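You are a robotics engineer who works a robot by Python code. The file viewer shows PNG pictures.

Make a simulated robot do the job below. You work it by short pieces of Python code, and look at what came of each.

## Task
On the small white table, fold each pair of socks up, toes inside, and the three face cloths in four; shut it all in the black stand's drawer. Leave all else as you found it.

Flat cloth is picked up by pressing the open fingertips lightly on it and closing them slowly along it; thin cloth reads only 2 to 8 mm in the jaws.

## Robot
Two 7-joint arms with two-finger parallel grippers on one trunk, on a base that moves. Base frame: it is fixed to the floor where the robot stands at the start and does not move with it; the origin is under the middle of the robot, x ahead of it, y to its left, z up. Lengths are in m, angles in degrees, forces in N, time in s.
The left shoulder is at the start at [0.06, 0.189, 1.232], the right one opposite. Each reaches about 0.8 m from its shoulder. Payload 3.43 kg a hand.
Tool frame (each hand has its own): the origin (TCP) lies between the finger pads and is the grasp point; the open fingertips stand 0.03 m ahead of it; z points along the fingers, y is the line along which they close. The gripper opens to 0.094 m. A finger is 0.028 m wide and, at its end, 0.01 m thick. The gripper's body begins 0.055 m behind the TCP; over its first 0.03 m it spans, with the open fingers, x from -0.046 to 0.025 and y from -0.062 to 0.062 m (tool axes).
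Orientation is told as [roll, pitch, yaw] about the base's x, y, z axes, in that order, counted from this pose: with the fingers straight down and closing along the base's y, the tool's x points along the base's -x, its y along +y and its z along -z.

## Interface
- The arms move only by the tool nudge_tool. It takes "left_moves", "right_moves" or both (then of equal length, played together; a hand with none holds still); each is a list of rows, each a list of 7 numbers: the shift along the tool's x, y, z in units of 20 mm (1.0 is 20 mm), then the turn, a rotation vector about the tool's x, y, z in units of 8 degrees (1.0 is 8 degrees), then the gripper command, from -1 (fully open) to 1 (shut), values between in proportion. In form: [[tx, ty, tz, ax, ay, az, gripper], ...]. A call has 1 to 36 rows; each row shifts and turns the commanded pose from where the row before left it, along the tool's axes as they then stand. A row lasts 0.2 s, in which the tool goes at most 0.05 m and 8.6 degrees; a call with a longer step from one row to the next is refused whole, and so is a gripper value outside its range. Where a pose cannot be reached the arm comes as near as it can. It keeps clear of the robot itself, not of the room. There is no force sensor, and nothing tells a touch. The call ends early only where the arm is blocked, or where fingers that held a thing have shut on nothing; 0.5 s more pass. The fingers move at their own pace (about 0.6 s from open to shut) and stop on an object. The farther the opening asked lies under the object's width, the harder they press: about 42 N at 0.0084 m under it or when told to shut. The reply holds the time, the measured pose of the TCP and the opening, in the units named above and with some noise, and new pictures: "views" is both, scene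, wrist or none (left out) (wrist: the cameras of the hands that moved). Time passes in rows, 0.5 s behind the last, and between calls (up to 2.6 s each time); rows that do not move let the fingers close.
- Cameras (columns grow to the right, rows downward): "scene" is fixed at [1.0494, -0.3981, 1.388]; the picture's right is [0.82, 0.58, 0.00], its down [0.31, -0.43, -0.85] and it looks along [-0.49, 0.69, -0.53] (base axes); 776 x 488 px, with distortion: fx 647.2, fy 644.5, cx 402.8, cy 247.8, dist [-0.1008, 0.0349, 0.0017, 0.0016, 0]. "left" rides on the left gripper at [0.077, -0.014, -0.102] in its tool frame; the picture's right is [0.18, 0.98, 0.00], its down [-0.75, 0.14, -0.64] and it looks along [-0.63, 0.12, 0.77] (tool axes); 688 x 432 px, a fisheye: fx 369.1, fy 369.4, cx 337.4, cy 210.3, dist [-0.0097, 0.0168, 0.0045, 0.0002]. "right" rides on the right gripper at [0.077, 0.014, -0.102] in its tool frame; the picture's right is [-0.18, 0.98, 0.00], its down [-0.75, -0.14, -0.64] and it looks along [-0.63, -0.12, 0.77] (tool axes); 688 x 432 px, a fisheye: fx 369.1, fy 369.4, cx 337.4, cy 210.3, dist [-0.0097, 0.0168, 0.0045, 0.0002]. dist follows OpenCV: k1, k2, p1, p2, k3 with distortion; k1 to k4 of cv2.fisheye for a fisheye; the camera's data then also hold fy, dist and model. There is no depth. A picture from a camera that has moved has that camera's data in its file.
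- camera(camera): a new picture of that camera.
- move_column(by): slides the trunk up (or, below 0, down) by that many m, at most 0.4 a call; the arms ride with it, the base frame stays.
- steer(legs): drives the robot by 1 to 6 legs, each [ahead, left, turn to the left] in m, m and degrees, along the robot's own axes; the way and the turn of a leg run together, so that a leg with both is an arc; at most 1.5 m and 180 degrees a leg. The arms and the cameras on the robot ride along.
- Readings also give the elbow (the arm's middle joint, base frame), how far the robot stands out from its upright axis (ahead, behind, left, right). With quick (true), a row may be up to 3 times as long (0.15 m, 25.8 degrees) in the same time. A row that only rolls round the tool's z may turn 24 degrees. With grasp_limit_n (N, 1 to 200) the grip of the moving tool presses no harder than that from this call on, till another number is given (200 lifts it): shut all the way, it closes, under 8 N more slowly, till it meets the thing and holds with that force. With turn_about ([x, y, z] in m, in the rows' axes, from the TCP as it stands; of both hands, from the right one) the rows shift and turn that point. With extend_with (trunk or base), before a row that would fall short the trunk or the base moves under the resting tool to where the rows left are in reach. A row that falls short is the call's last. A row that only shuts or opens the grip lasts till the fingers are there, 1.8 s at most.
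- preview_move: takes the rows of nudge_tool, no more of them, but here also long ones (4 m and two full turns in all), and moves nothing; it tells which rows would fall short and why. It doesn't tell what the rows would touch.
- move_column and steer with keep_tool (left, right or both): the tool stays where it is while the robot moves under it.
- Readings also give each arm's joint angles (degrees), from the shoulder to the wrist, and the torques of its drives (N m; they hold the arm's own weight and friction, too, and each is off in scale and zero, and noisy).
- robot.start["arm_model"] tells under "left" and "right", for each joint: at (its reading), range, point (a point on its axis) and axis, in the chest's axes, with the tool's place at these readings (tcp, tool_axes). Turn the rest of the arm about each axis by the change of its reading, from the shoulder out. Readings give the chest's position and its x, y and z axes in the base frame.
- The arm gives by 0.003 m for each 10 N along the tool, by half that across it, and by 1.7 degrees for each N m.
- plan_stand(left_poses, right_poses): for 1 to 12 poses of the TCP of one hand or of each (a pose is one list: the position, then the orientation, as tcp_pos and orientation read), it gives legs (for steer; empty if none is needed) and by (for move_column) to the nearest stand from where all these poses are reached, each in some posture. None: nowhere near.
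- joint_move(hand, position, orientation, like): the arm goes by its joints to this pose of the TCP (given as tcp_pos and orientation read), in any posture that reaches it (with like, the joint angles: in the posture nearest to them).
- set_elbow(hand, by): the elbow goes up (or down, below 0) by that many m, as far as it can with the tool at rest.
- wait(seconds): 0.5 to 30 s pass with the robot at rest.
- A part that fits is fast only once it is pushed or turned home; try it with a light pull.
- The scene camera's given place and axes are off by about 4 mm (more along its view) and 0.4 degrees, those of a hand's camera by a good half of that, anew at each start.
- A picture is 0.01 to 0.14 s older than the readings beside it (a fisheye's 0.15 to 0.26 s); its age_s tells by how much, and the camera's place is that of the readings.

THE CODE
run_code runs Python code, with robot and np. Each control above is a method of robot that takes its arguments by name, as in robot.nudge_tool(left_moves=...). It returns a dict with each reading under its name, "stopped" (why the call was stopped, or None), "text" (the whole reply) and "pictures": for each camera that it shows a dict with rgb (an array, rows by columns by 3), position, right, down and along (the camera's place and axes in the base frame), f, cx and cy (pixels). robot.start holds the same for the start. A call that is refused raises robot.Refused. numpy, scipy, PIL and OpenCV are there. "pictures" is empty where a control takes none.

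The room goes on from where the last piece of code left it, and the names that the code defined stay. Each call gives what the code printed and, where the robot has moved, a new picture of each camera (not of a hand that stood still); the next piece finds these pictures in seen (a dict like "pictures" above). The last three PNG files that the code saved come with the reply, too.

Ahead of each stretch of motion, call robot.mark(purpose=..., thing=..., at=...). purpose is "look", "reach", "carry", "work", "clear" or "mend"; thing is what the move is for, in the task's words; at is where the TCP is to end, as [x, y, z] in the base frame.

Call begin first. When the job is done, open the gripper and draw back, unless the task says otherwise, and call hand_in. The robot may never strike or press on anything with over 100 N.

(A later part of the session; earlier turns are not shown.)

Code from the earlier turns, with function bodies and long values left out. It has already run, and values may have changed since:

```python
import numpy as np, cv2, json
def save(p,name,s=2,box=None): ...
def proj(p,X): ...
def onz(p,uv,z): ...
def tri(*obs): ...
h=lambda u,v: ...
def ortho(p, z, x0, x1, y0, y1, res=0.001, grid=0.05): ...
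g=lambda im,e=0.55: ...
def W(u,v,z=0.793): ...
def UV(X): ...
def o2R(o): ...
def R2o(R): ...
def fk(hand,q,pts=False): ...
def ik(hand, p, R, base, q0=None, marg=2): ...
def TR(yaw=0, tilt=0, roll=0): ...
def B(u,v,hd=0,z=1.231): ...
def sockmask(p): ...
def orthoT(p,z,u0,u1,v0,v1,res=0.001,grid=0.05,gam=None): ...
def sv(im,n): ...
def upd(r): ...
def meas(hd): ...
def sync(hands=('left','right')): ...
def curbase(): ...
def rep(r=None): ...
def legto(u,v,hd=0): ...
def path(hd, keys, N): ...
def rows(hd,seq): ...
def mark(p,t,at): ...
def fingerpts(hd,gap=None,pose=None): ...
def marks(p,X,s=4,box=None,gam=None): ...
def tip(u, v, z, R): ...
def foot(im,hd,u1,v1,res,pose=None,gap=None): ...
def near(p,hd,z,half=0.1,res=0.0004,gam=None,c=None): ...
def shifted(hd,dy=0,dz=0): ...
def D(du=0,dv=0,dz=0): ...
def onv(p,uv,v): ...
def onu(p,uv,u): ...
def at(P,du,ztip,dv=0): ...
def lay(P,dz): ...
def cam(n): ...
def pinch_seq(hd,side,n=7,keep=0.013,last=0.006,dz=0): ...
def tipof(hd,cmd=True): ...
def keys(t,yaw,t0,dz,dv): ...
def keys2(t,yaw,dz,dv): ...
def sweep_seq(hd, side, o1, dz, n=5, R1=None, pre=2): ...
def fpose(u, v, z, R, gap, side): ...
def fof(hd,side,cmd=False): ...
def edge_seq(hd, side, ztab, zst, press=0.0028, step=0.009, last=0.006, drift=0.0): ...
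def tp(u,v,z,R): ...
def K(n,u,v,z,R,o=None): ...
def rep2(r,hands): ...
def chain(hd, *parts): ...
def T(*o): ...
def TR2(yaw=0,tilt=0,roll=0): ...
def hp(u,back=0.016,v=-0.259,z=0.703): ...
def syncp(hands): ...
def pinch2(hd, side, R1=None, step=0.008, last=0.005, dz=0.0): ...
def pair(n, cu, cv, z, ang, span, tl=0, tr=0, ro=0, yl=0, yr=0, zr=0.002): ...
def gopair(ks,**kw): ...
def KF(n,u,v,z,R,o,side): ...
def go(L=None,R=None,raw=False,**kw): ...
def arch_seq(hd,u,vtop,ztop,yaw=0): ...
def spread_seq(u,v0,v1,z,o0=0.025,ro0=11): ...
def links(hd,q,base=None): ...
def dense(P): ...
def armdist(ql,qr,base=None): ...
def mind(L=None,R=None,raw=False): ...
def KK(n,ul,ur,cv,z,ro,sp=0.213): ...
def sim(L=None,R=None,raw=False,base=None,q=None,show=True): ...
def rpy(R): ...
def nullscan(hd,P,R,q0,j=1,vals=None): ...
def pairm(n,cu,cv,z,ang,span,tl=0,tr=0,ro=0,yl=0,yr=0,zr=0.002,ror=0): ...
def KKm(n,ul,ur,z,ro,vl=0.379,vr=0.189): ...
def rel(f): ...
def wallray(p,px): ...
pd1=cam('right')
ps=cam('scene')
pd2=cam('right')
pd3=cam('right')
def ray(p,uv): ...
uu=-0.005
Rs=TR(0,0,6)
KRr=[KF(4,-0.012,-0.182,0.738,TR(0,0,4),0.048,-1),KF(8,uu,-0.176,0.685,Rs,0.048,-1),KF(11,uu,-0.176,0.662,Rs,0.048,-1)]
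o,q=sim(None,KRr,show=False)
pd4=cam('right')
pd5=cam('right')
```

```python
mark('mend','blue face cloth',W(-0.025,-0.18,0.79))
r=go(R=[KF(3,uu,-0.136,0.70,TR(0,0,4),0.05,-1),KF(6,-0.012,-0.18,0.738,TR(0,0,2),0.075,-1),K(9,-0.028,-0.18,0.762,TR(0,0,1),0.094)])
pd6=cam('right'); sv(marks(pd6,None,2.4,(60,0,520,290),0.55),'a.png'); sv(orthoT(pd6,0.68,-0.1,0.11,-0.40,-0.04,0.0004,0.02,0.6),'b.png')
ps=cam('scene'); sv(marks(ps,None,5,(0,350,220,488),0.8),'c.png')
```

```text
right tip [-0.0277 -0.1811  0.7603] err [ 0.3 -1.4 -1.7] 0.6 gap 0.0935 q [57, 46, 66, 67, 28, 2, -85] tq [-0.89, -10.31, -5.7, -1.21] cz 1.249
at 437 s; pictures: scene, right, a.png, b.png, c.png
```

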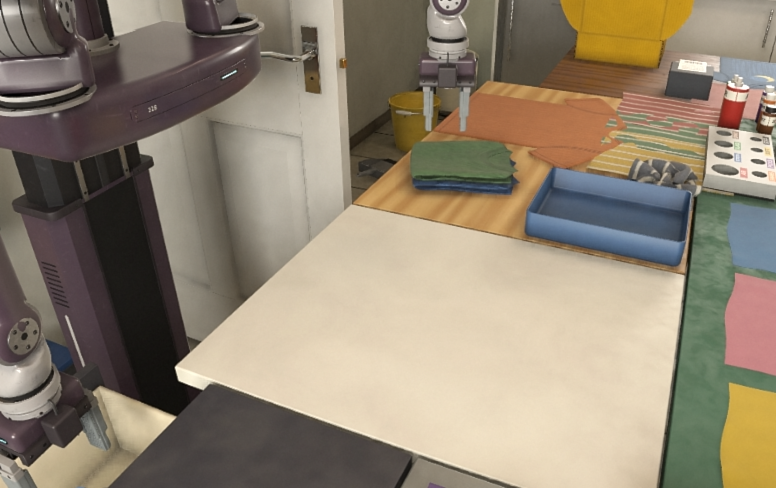

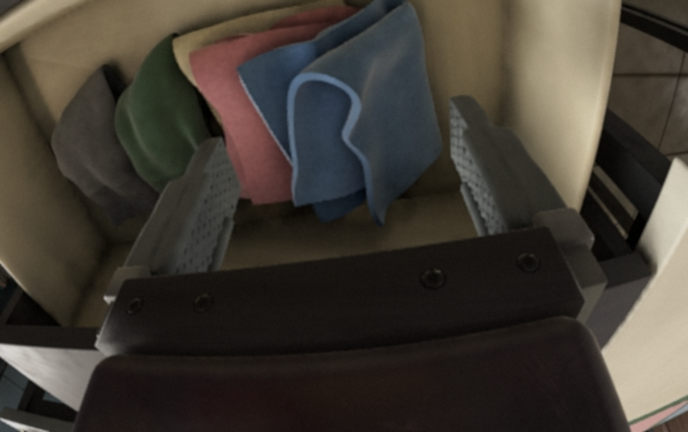

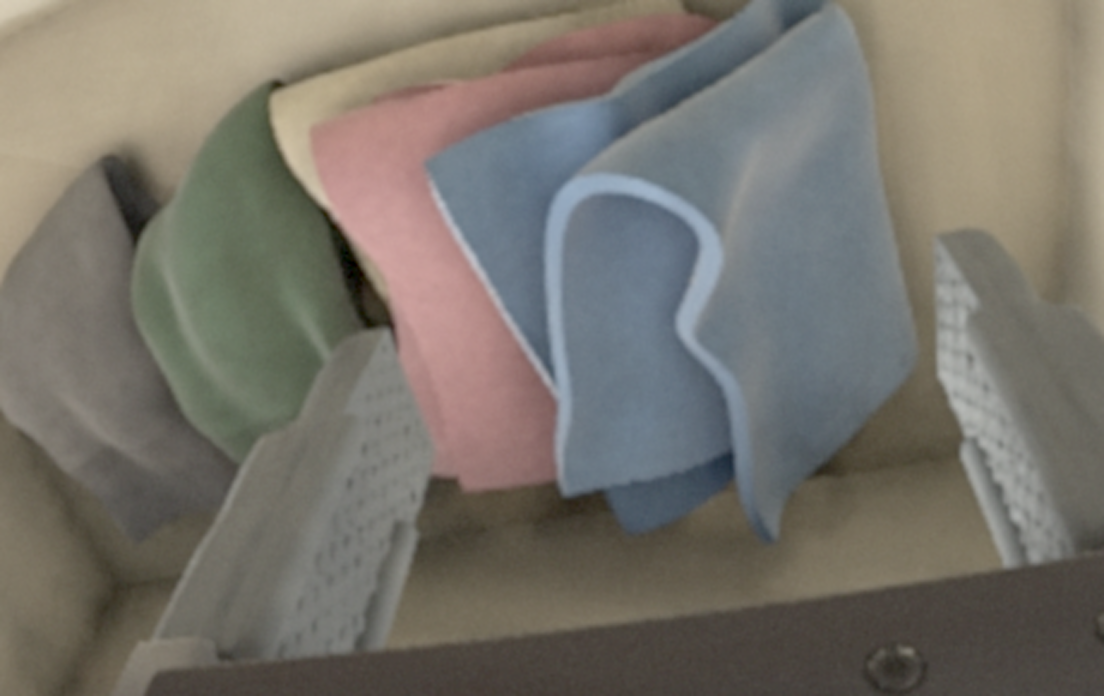

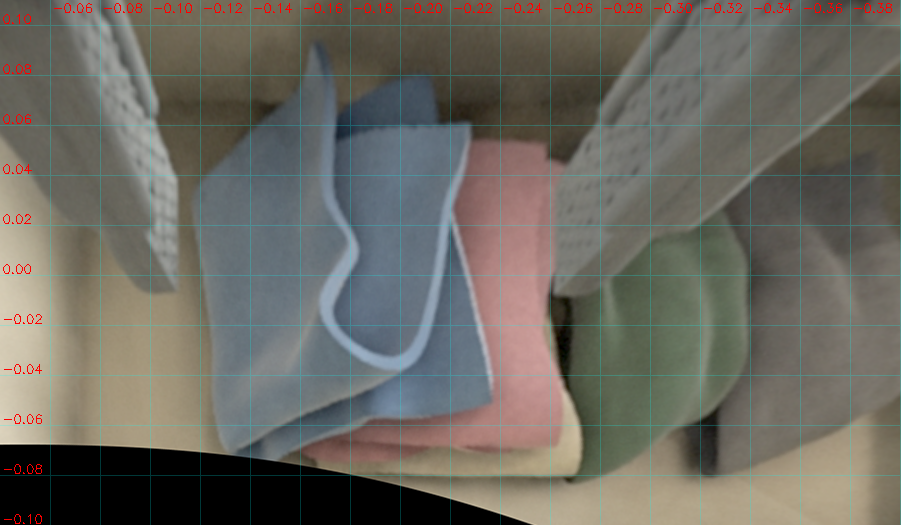

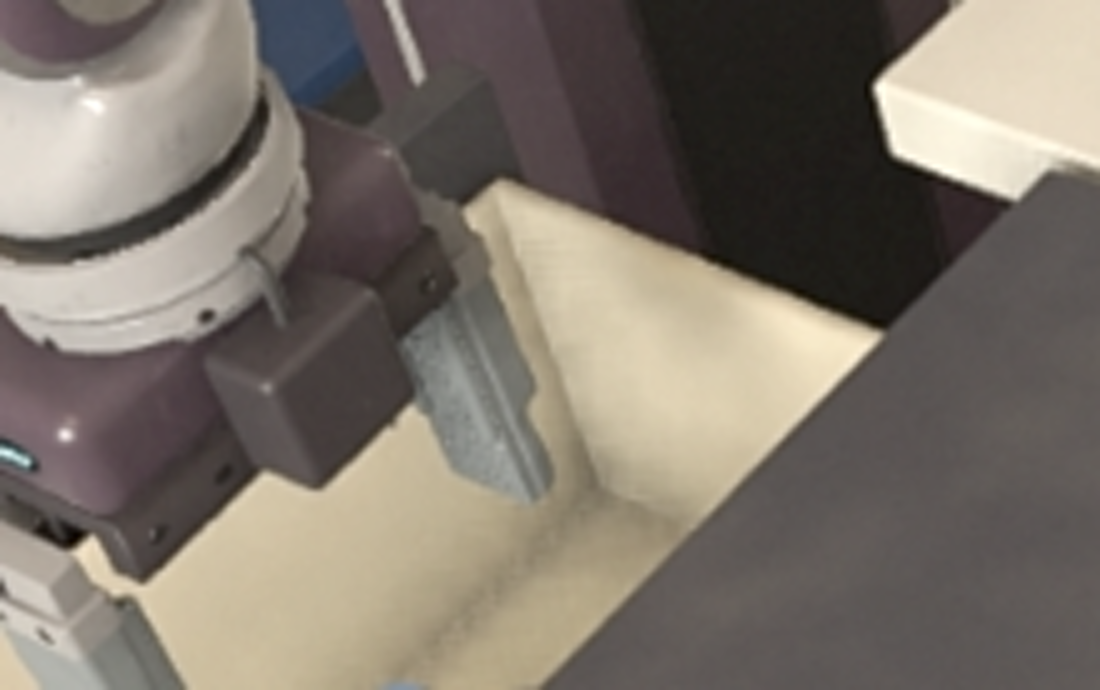

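```python
mark('mend','blue face cloth',W(-0.002,-0.182,0.762))
r=go(R=[K(4,-0.002,-0.182,0.733,TR(0,0,1),0.094)])
pd7=cam('right'); sv(np.hstack([marks(pd6,None,2.6,(220,0,460,260),0.55),marks(pd7,None,2.6,(210,0,470,260),0.55)]),'a.png')
sv(near(pd7,'right',0.70,0.1,0.0003,0.6,c=(0,-0.18)),'b.png')
```

```text
right tip [-0.0018 -0.1823  0.731 ] err [ 0.2 -0.4 -2. ] 0.3 gap 0.0935 q [53, 58, 57, 65, 28, 2, -81] tq [-0.78, -11.26, -5.78, -1.18] cz 1.249
at 438 s; pictures: scene, right, a.png, b.png
```

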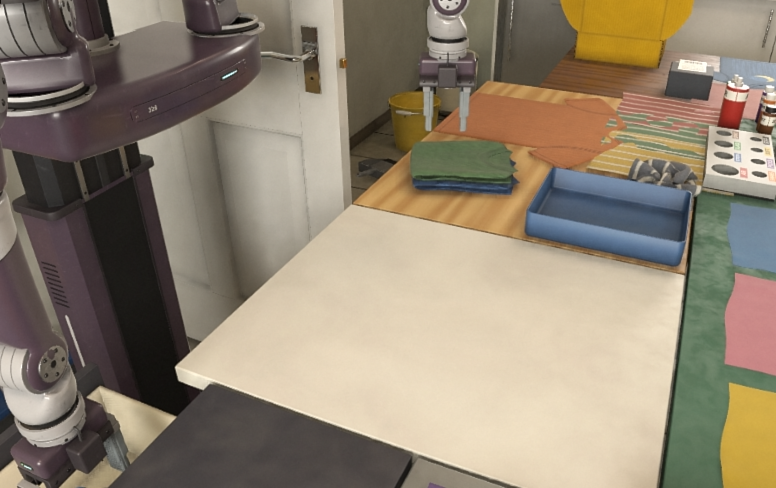

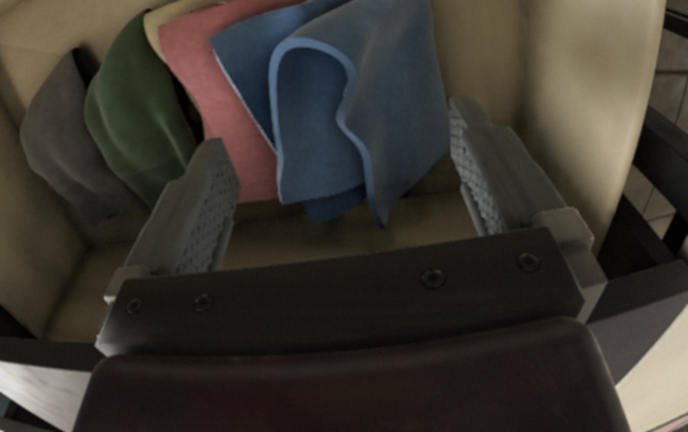

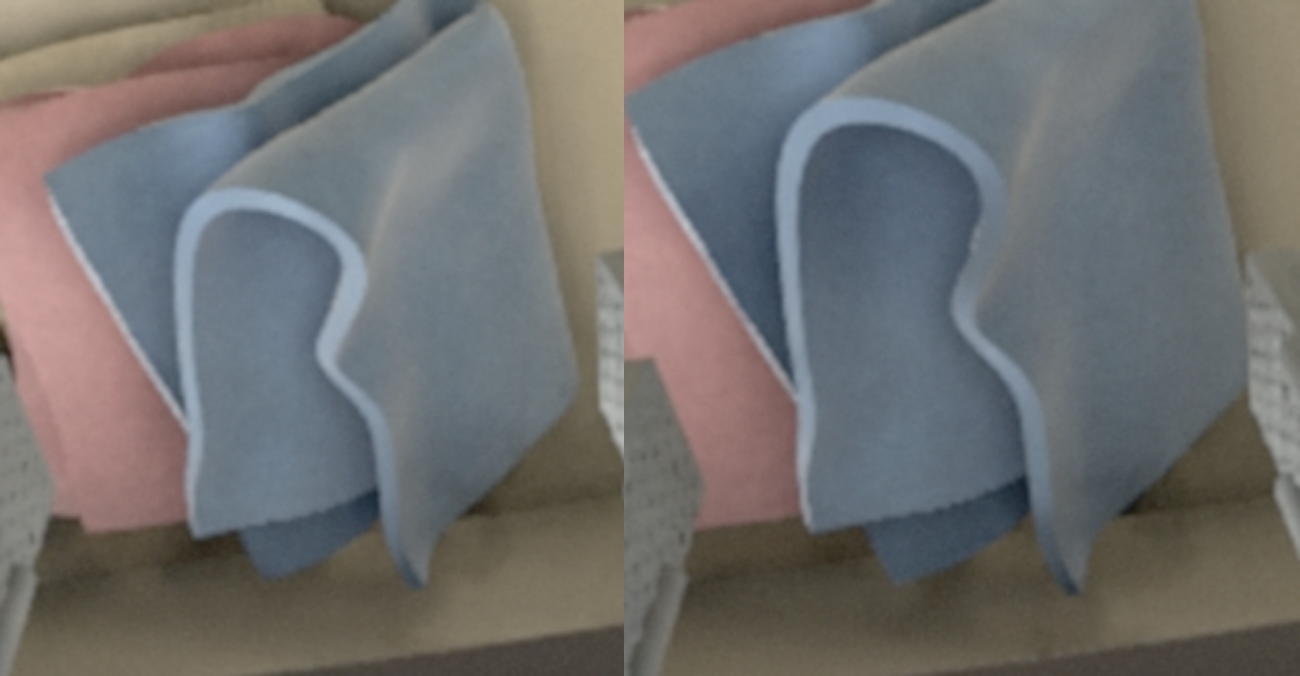

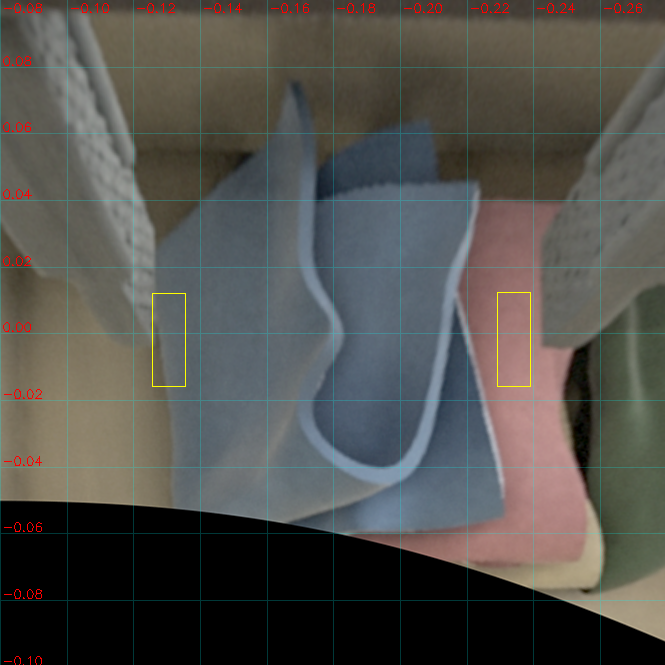

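```python
def two(a,b): return T((pd6,(220+a[0]/2.6,a[1]/2.6)),(pd7,(210+(b[0]-624)/2.6,b[1]/2.6)))
print('L3 far',two((195,537),(808,531)))
print('L4 far',two((420,588),(1075,594)))
print('L1 far',two((270,578),(901,584)))
print('L4 kink',two((323,352),(960,313)))
print('U near',two((240,198),(862,109)))
print('U left',two((357,275),(995,195)))
print('lower tube end',two((46,177),(627,101)))
print('pink far',T((pd6,(252,204)),(pd7,(238,204))))
print('pink near',T((pd6,(189,53)),(pd7,(158,29))),'beige',T((pd6,(172,39)),(pd7,(143,14))))
for z in (0.64,0.66,0.68): print(z,UV(onz(pd6,(442,145),z)),UV(onz(pd6,(412,5),z)))
```

```text
L3 far (array([ 0.0282, -0.2163,  0.7225]), [0.0001, 0.0001])
L4 far (array([-0.022 , -0.1695,  0.8046]), [0.0006, 0.0006])
L1 far (array([ 0.0449, -0.202 ,  0.7219]), [0.0005, 0.0005])
L4 kink (array([ 0.0098, -0.182 ,  0.6798]), [0.0006, 0.0006])
U near (array([-0.0438, -0.1899,  0.7079]), [0.0003, 0.0003])
U left (array([-0.0327, -0.1705,  0.7314]), [0.0005, 0.0005])
lower tube end (array([-0.0531, -0.2325,  0.6925]), [0.0004, 0.0004])
pink far (array([ 0.0773, -0.2727,  0.6469]), [0.0008, 0.0008])
pink near (array([-0.0651, -0.2689,  0.6678]), [0.0012, 0.0012]) beige (array([-0.076 , -0.285 ,  0.6493]), [0.0006, 0.0006])
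0.64 [[ 0.0532 -0.1065  0.64  ]] [[-0.0616 -0.1211  0.64  ]]
0.66 [[ 0.0407 -0.1115  0.66  ]] [[-0.065  -0.1251  0.66  ]]
0.68 [[ 0.0283 -0.1166  0.68  ]] [[-0.0684 -0.129   0.68  ]]
at 438 s; pictures: none, as the robot has not moved
```

```python
KRr=[K(2,-0.008,-0.195,0.742,TR(0,0,1),0.094),K(6,-0.02,-0.30,0.74,TR(0,0,2),0.07),K(9,-0.025,-0.36,0.722,TR(0,0,3),0.03)]
o,q=sim(None,KRr,show=False); print(q['right'])
mark('look','blue face cloth',W(-0.025,-0.36,0.752))
r=go(R=KRr)
pd8=cam('right'); sv(marks(pd8,None,3.4,(370,0,688,240),0.55),'a.png')
```

```text
[ 69.4  87.7  15.4  51.3   2.   28.4 -71.5]
right tip [-0.0248 -0.361   0.7193] err [ 0.3 -1.1 -2.7] 0.4 gap 0.0304 q [70, 93, 5, 58, 2, 28, -72] tq [-0.99, -15.2, -8.78, -2.96] cz 1.2483
at 440 s; pictures: scene, right, a.png
```

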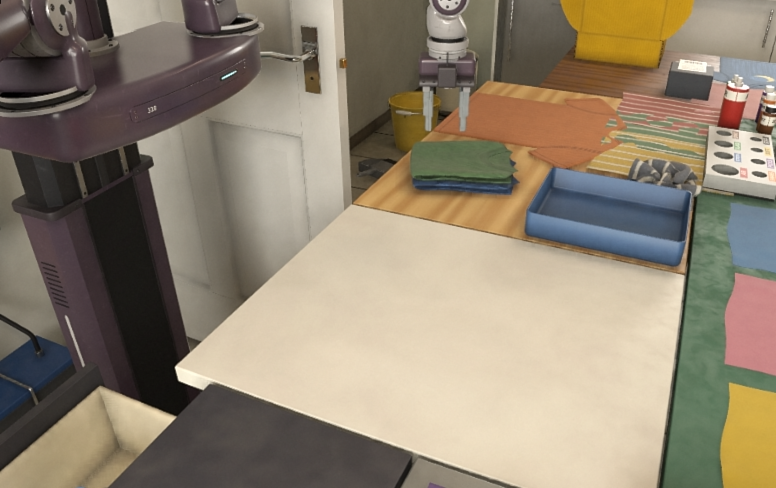

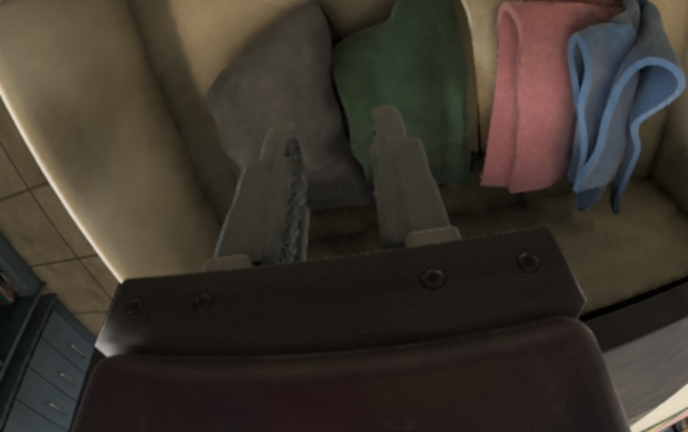

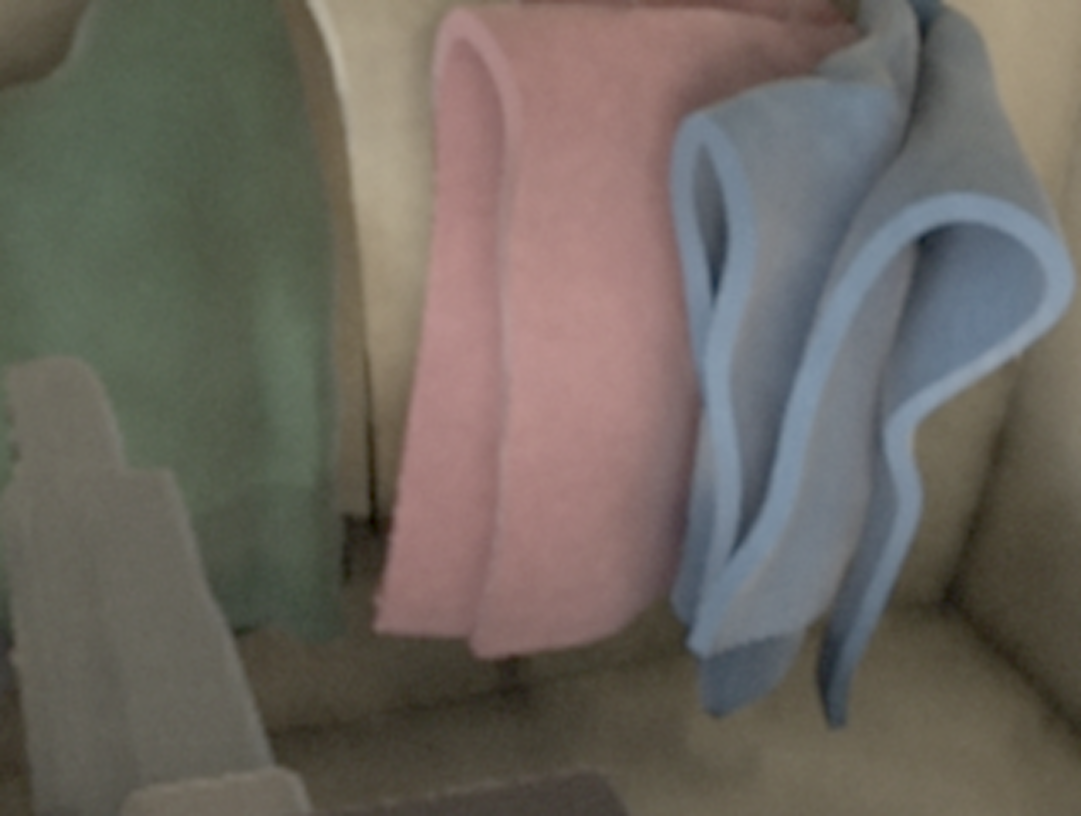

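```python
z8=lambda a:(370+a[0]/3.4,a[1]/3.4); z7=lambda b:(210+(b[0]-624)/2.6,b[1]/2.6)
for nm,a,b in (('L3 far',(695,652),(808,531)),('L4 far',(835,724),(1075,594)),('L2 far',(715,714),(901,584)),('L4 kink',(895,430),(960,313)),('low tube',(698,120),(627,101)),('U near',(950,205),(862,109))):
    print(nm,T((pd8,z8(a)),(pd7,z7(b))))
def curve(c8,c7,us=(-0.03,-0.015,0,0.015,0.03)):
    def dens(c):
        c=np.array(c,float); t=np.linspace(0,len(c)-1,80); return np.c_[np.interp(t,range(len(c)),c[:,0]),np.interp(t,range(len(c)),c[:,1])]
    A8=[z8(x) for x in dens(c8)]; B7=[z7(x) for x in dens(c7)]; pts=[]
    d7=ray(pd7,B7); o7=np.array(pd7['position']); o8=np.array(pd8['position'])
    for a in A8:
        d8=ray(pd8,a)[0]; nn=np.cross(o7-o8,d8); nn/=np.linalg.norm(nn); j=np.abs(d7@nn).argmin(); X,e=T((pd8,a),(pd7,B7[j]))
        if e[0]<0.001: pts.append(X)
    pts=np.array(pts); return np.array([pts[np.abs(pts[:,0]-u).argmin()] for u in us])
print('L2\n',curve([(730,160),(738,220),(716,360),(728,480),(722,560)],[(636,128),(690,230),(745,320),(797,400)]))
print('L3\n',curve([(880,240),(835,310),(800,400),(778,520),(740,580),(697,650)],[(800,130),(786,200),(793,320),(806,420),(803,480),(808,531)]))
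print('L4\n',curve([(1060,280),(1010,345),(920,405),(893,435),(912,505),(890,580),(842,670),(835,722)],[(995,195),(982,255),(960,305),(985,345),(1025,395),(1040,480),(1055,550),(1075,594)]))
print('pink L4 far',T((pd8,z8((480,657))),(pd6,(252,204))),'pink tube',T((pd8,z8((455,15))),(pd6,(189,53))))
for z in (0.67,0.68,0.69): print('L1 corner',UV(onz(pd8,z8((680,617)),z)),'L1 mid',UV(onz(pd8,z8((703,420)),z)))
```

```text
L3 far (array([ 0.0414, -0.2222,  0.7029]), [0.0013, 0.0013])
L4 far (array([ 0.0778, -0.1675,  0.696 ]), [0.0014, 0.0014])
L2 far (array([ 0.0649, -0.207 ,  0.6973]), [0.0016, 0.0016])
L4 kink (array([ 0.0004, -0.1813,  0.6991]), [0.0002, 0.0002])
low tube (array([-0.054 , -0.2325,  0.693 ]), [0.0011, 0.0011])
U near (array([-0.0448, -0.1894,  0.708 ]), [0.001, 0.001])
L2
 [[-0.0296 -0.2274  0.6983]
 [-0.0151 -0.2254  0.6957]
 [-0.0002 -0.2213  0.6965]
 [ 0.0151 -0.2178  0.6966]
 [ 0.0151 -0.2178  0.6966]]
L3
 [[-0.0297 -0.2066  0.7042]
 [-0.0149 -0.21    0.7027]
 [ 0.0004 -0.2126  0.7045]
 [ 0.015  -0.2148  0.7054]
 [ 0.0299 -0.2197  0.7039]]
L4
 [[-0.0276 -0.1709  0.715 ]
 [-0.0159 -0.1742  0.7078]
 [ 0.0002 -0.1807  0.6991]
 [ 0.015  -0.1741  0.7019]
 [ 0.0305 -0.1717  0.7003]]
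pink L4 far (array([ 0.0501, -0.2579,  0.6818]), [0.0004, 0.0004]) pink tube (array([-0.0675, -0.265 ,  0.6742]), [0.0005, 0.0005])
L1 corner [[ 0.0595 -0.2008  0.67  ]] L1 mid [[ 0.0112 -0.2053  0.67  ]]
L1 corner [[ 0.0507 -0.2092  0.68  ]] L1 mid [[ 0.0051 -0.2135  0.68  ]]
L1 corner [[ 0.0419 -0.2176  0.69  ]] L1 mid [[-0.001  -0.2216  0.69  ]]
at 440 s; pictures: none, as the robot has not moved
```

```python
uu=-0.019; Rl=TR(-6,0,3)
KRr=[K(4,-0.022,-0.275,0.748,TR(-2,0,3),0.04),K(8,uu,-0.18,0.748,Rl,0.04),KF(11,uu,-0.188,0.724,Rl,0.04,-1)]
o,q=sim(None,KRr,show=False); print(q['right'])
mark('mend','blue face cloth',W(uu,-0.169,0.755))
r=go(R=KRr)
pe1=cam('right'); sv(marks(pe1,None,3,(190,0,520,250),0.55),'a.png'); sv(near(pe1,'right',0.705,0.07,0.0002,0.6,c=(-0.01,-0.18)),'b.png')
```

```text
[ 54.4  54.7  65.6  59.3  35.9   3.2 -84.6]
right tip [-0.0168 -0.1683  0.7232] err [ 0.1 -0.3 -1.8] 0.3 gap 0.0403 q [55, 56, 64, 60, 41, 3, -90] tq [-0.18, -10.89, -5.67, -1.42] cz 1.2484
at 443 s; pictures: scene, right, a.png, b.png
```

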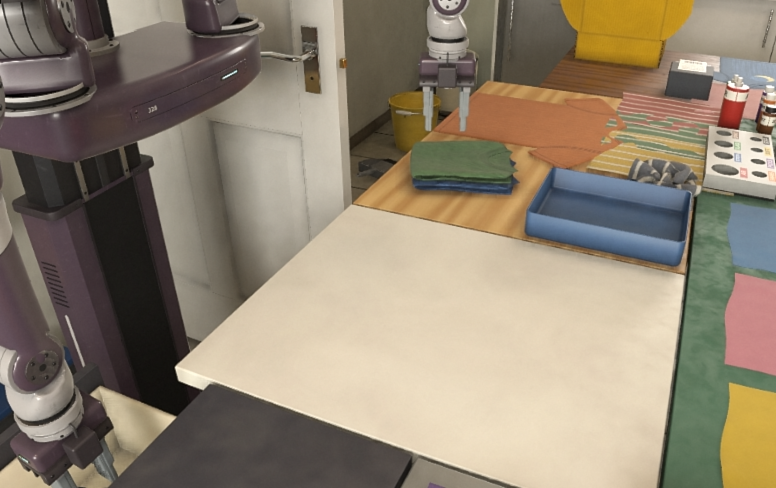

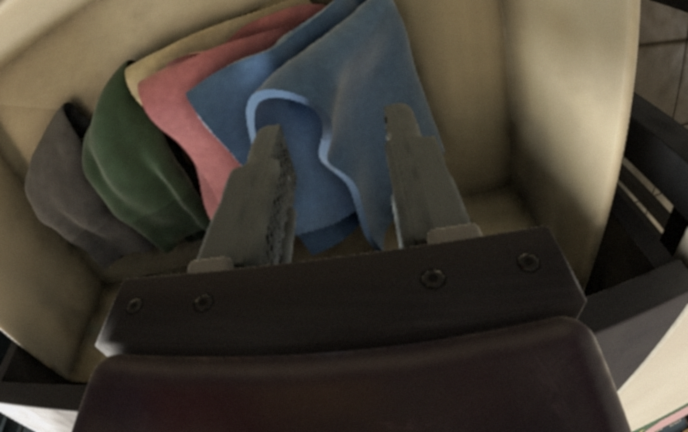

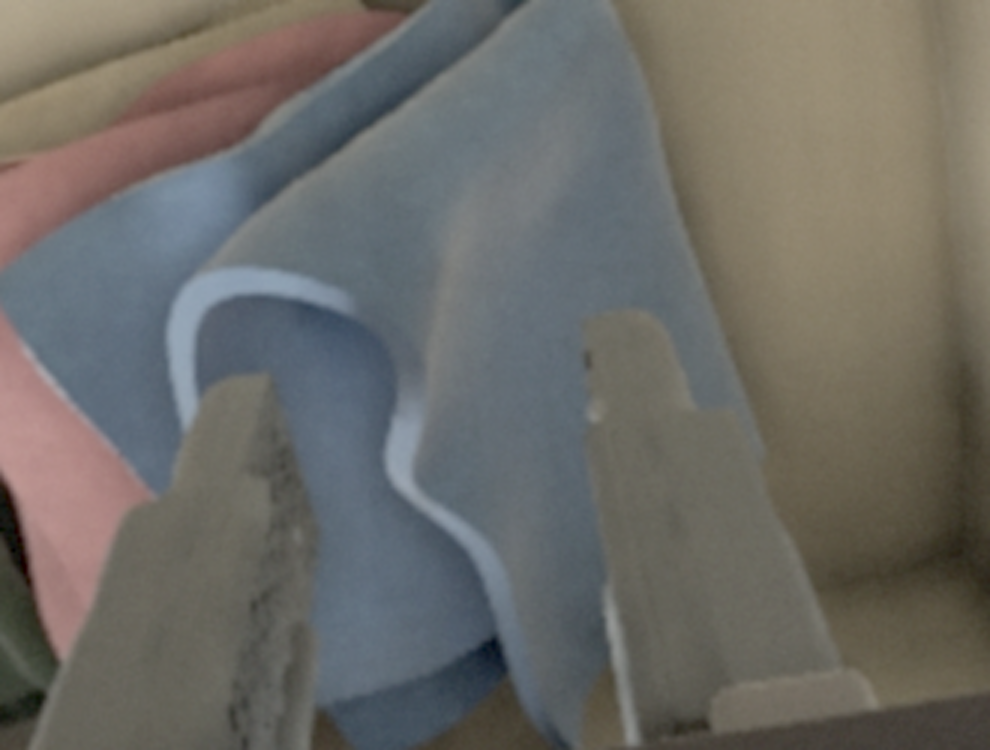

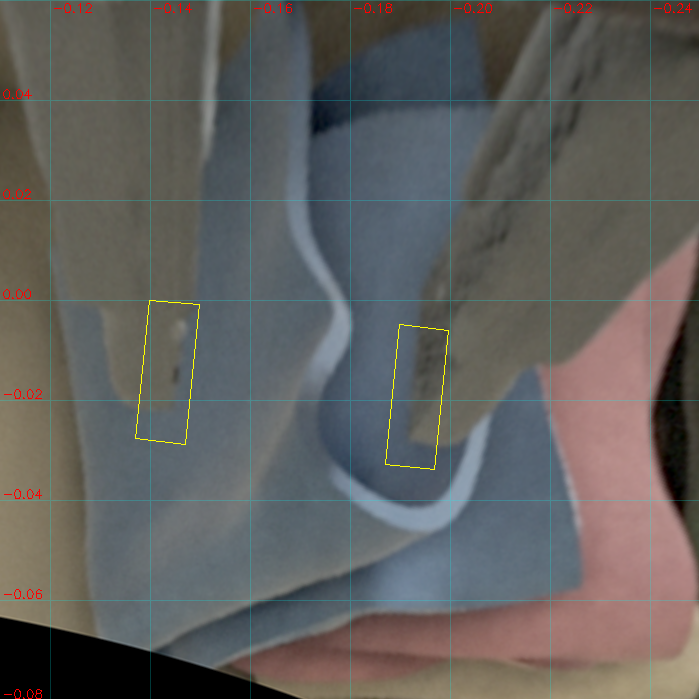

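```python
S=chain('right',[KF(2,uu,-0.187,0.704,Rl,0.04,-1),KF(4,uu,-0.186,0.691,Rl,0.04,-1)])
for o,og,v,ro in((0.032,0.038,-0.183,3),(0.024,0.030,-0.18,2),(0.015,0.021,-0.177,1),(0.004,0,-0.174,0),(0.004,0,-0.174,0),(0.004,0,-0.174,0)):
    R=TR(-6,0,ro); S.append((fpose(uu,v,0.691,R,o,-1),R,og))
mark('mend','blue face cloth',W(uu,-0.172,0.721))
r=go(R=S,raw=True)
pe2=cam('right'); sv(marks(pe2,None,2.4,(100,0,560,290),0.55),'a.png')
```

```text
right tip [-0.019  -0.1729  0.6901] err [-0.2 -1.  -0.9] 0.2 gap 0.0038 q [54, 63, 65, 52, 41, 0, -89] tq [-0.27, -9.91, -5.24, -0.79] cz 1.2484
at 445 s; pictures: scene, right, a.png
```

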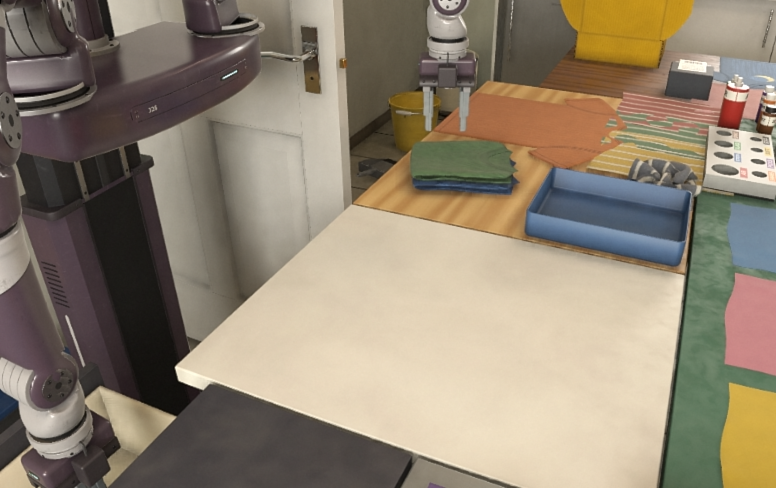

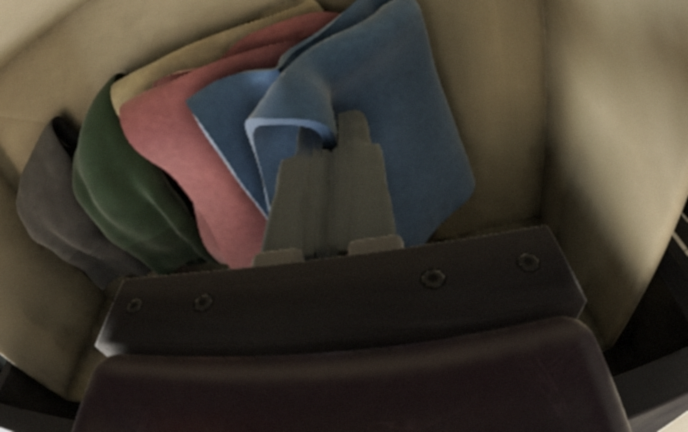

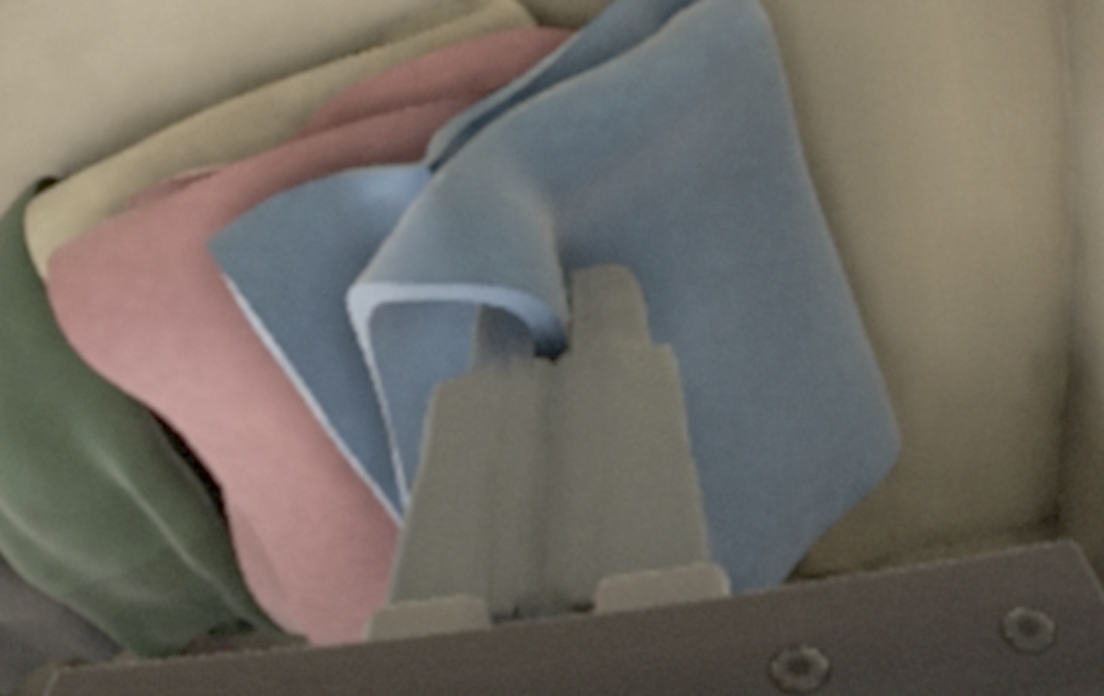

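```python
KRr=[K(4,-0.02,-0.168,0.745,TR(-6,0,0),0),K(9,-0.022,-0.16,0.85,TR(-8,0,0),0),K(14,-0.015,-0.14,0.97,TR(-20,0,0),0)]
o,q=sim(None,KRr)
mark('mend','blue face cloth',W(-0.015,-0.14,1.0))
r=go(R=KRr)
pe3=cam('right'); sv(marks(pe3,None,2.2,(100,0,600,290),0.55),'a.png')
ps=cam('scene'); sv(marks(ps,None,3.5,(0,230,260,488),0.8),'b.png')
```

```text
1 (0.378, array([-0.181,  0.431,  1.249]), array([-0.183,  0.053,  1.249])) [ 22  30  33  94  -1  24 -91] [ 54  59  67  54  41   0 -89]
3 (0.378, array([-0.181,  0.431,  1.249]), array([-0.183,  0.053,  1.249])) [ 22  30  33  94  -1  24 -91] [ 54  52  70  59  41   0 -89]
5 (0.378, array([-0.181,  0.431,  1.249]), array([-0.183,  0.053,  1.249])) [ 22  30  33  94  -1  24 -91] [ 53  43  71  66  41   0 -89]
7 (0.378, array([-0.181,  0.431,  1.249]), array([-0.183,  0.053,  1.249])) [ 22  30  33  94  -1  24 -91] [ 53  34  69  77  42   0 -88]
9 (0.378, array([-0.181,  0.431,  1.249]), array([-0.183,  0.053,  1.249])) [ 22  30  33  94  -1  24 -91] [ 53  28  62  90  43   0 -88]
11 (0.378, array([-0.181,  0.431,  1.249]), array([-0.183,  0.053,  1.249])) [ 22  30  33  94  -1  24 -91] [ 52  25  50 106  45   0 -86]
13 (0.378, array([-0.181,  0.431,  1.249]), array([-0.183,  0.053,  1.249])) [ 22  30  33  94  -1  24 -91] [ 50  28  28 124  49   0 -82]
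14 (0.378, array([-0.181,  0.431,  1.249]), array([-0.183,  0.053,  1.249])) [ 22  30  33  94  -1  24 -91] [ 49  20  30 125  -1   5 -28]
right tip [-0.0151 -0.1418  0.969 ] err [-0.3 -1.9 -1. ] 0.4 gap 0.0038 q [50, 33, 9, 137, 42, 0, -72] tq [-0.5, -8.52, -6.5, -1.21] cz 1.2484
at 449 s; pictures: scene, right, a.png, b.png
```

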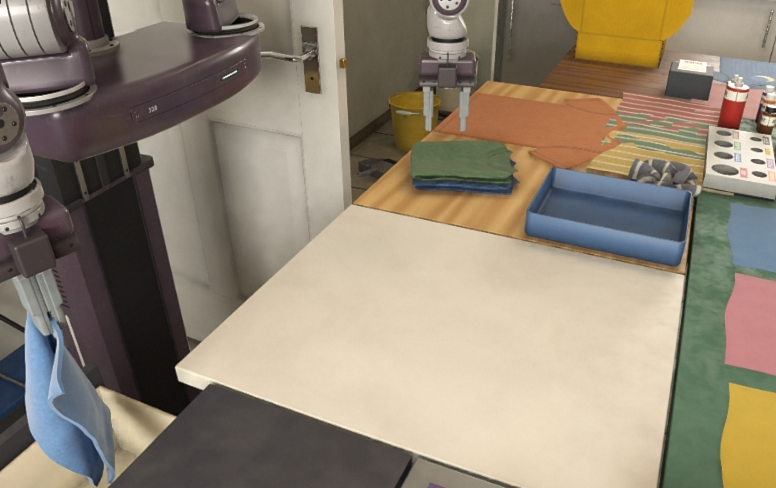

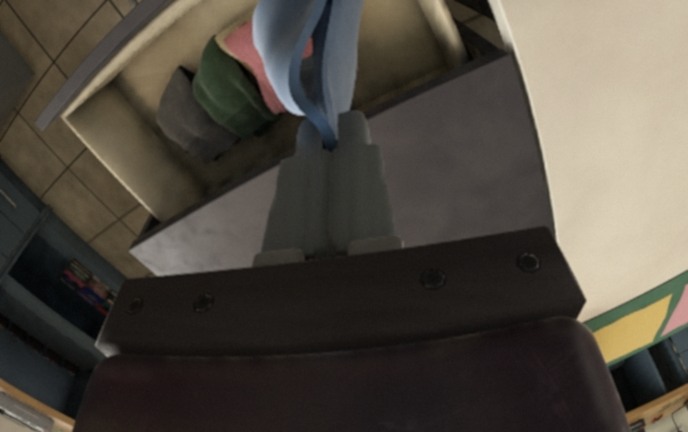

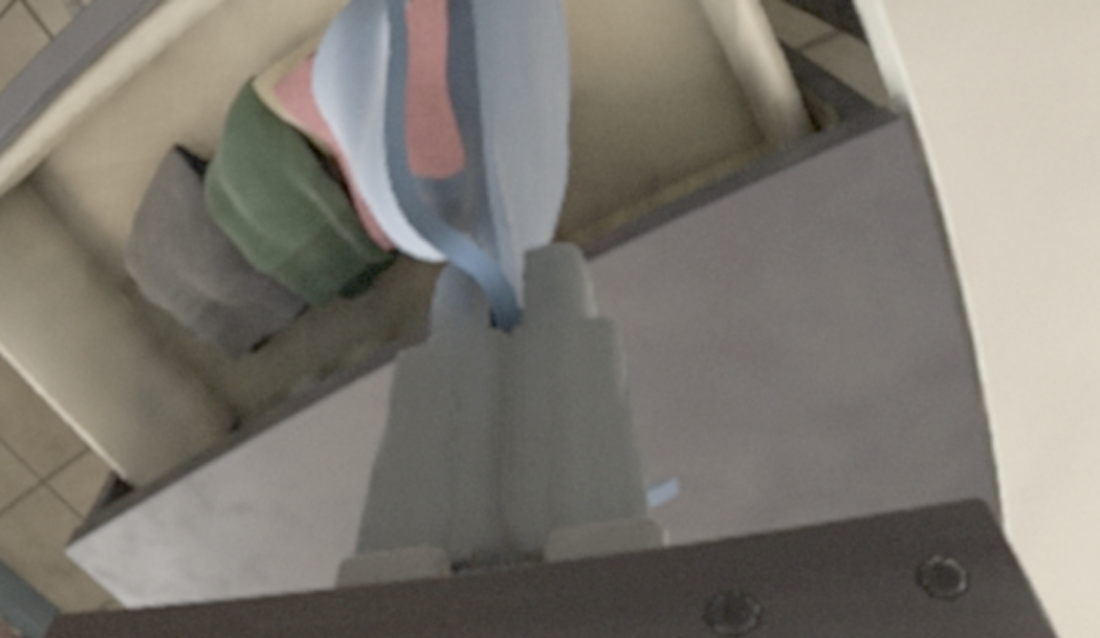

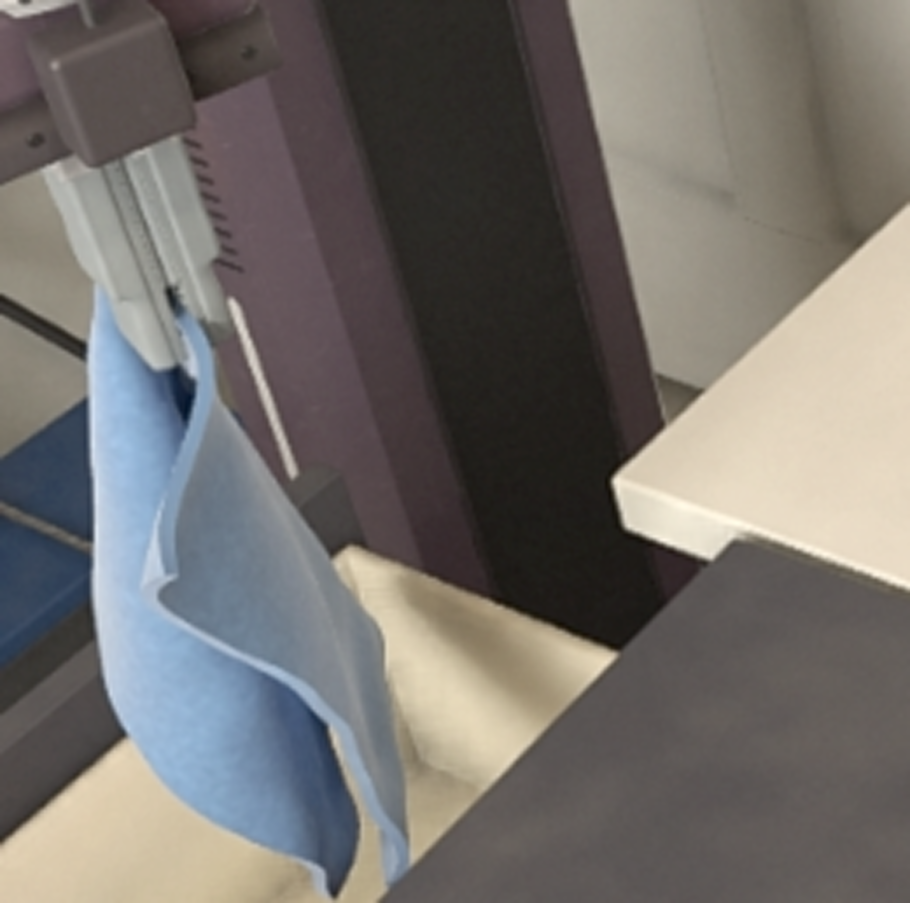

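```python
KRr=[K(4,0.02,-0.135,1.07,TR(-38,0,0),0),K(9,0.085,-0.03,1.115,TR(-65,0,0),0),K(17,0.12,0.24,1.115,TR(-90,0,0),0)]
o,q=sim(None,KRr)
_=go(R=KRr,dry=True)
```

```text
1 (0.378, array([-0.181,  0.43 ,  1.249]), array([-0.183,  0.053,  1.249])) [ 22  29  33  94  -1  24 -91] [ 47  28   7 138  -1   7 -23]
3 (0.378, array([-0.181,  0.43 ,  1.249]), array([-0.183,  0.053,  1.249])) [ 22  29  33  94  -1  24 -91] [ 44  20   2 138   0  20 -11]
5 (0.378, array([-0.181,  0.43 ,  1.249]), array([-0.183,  0.053,  1.249])) [ 22  29  33  94  -1  24 -91] [ 40  18  -1 136   0  27   4]
7 (0.378, array([-0.181,  0.43 ,  1.249]), array([-0.183,  0.053,  1.249])) [ 22  29  33  94  -1  24 -91] [ 29  15  -3 136   0  32  26]
9 (0.378, array([-0.181,  0.43 ,  1.249]), array([-0.183,  0.053,  1.249])) [ 22  29  33  94  -1  24 -91] [ 17  14  -4 136   0  34  48]
11 (0.378, array([-0.181,  0.43 ,  1.249]), array([-0.183,  0.053,  1.249])) [ 22  29  33  94  -1  24 -91] [  5  14  -4 135   0  35  67]
13 (0.377, array([-0.181,  0.43 ,  1.249]), array([-0.18 ,  0.053,  1.26 ])) [ 22  29  33  94  -1  24 -91] [ -7  16  -4 133   0  36  87]
15 (0.36, array([-0.057,  0.48 ,  1.403]), array([0.072, 0.144, 1.413])) [ 22  29  33  94  -1  24 -91] [-20  20  -5 128   0  38 106]
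17 (0.295, array([-0.015,  0.496,  1.415]), array([0.098, 0.226, 1.38 ])) [ 22  29  33  94  -1  24 -91] [-32  25  -6 120   0  41 122]
right_moves 17 max step 0.0407 5.8
every row is in reach
at 452 s; pictures: scene
```

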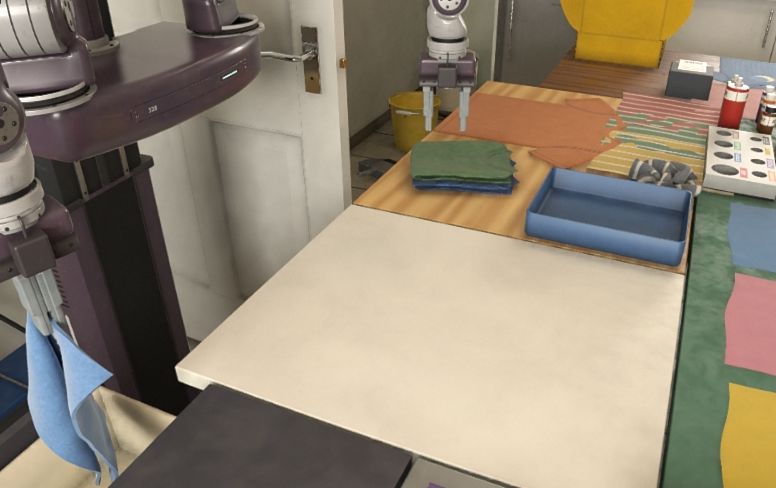

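```python
mark('mend','blue face cloth',W(0.12,0.24,1.145))
r=go(R=KRr)
pe4=cam('right'); ps=cam('scene'); sv(marks(ps,None,3,(200,60,480,380),0.8),'b.png'); pl=cam('left'); sv(g(pl['rgb'],0.8),'a.png')
```

```text
right tip [0.1199 0.239  1.1151] err [-0.1 -1.   0.1] 0.1 gap 0.0038 q [-32, 28, -13, 124, 0, 40, 121] tq [-0.45, -9.25, -7.42, -5.01] cz 1.2491
at 457 s; pictures: scene, right, b.png, a.png
```

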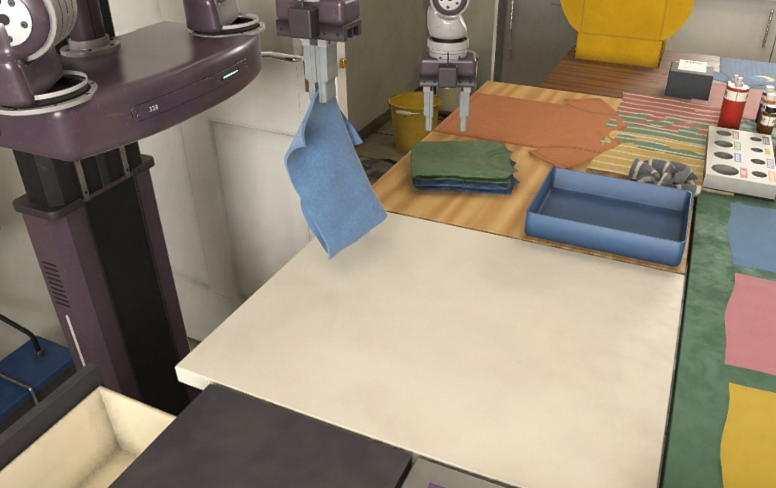

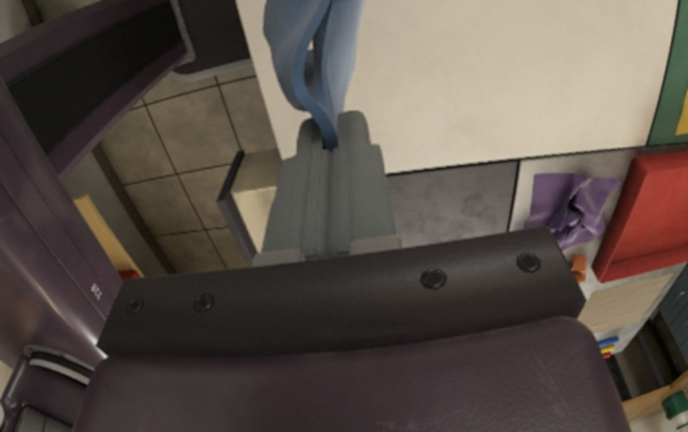

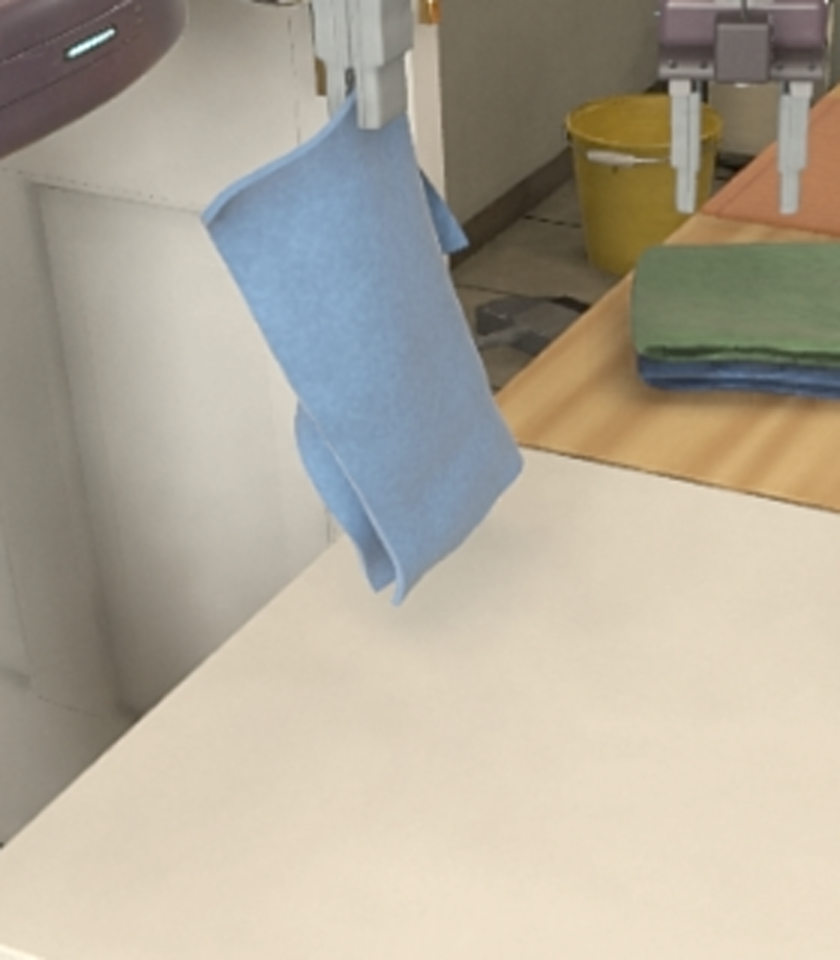

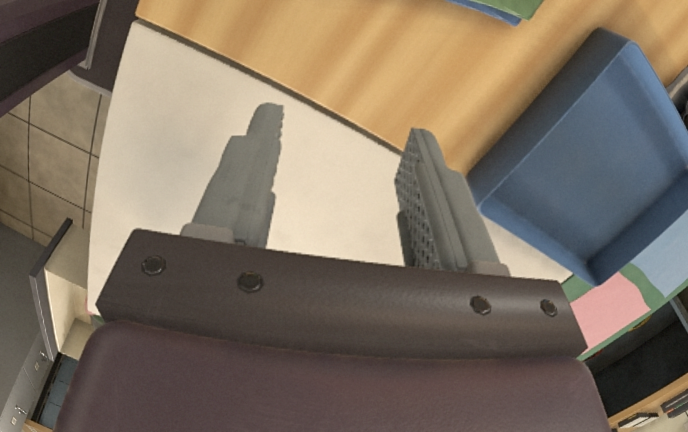

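```python
for px in [(333,261),(374,214),(268,132),(356,141)]: print(px,UV(onu(ps,px,0.125)) if False else onu(ps,px,0.125))
Ry=TR(-90,0,0)
KRr=[K(3,0.112,0.24,1.072,Ry,0),K(7,0.16,0.24,1.03,Ry,0),K(11,0.238,0.24,0.965,Ry,0),K(15,0.305,0.24,0.89,Ry,0),K(19,0.348,0.24,0.832,Ry,0)]
o,q=sim(None,KRr,show=False); print(min(o),q['right'])
mark('mend','blue face cloth',W(0.348,0.24,0.862))
r=go(R=KRr)
ps=cam('scene'); sv(marks(ps,None,3.5,(250,180,540,400),0.9),'b.png'); sv(orthoT(ps,0.80,0.04,0.42,0.06,0.46,0.0005,0.02,0.9),'a.png')
```

```text
(333, 261) [[0.125  0.224  0.8655]]
(374, 214) [[0.125  0.3646 0.8743]]
(268, 132) [[0.125  0.0992 1.1155]]
(356, 141) [[0.125  0.3116 1.0236]]
0.295 [-19.6 100.5 -12.3  36.3  -0.   55.  109.3]
right tip [0.3469 0.2386 0.8319] err [-1.1 -1.4 -0.1] 0.2 gap 0.0038 q [-19, 101, -14, 38, 0, 55, 109] tq [-0.81, -17.0, -11.09, -5.26] cz 1.2491
at 462 s; pictures: scene, right, b.png, a.png
```

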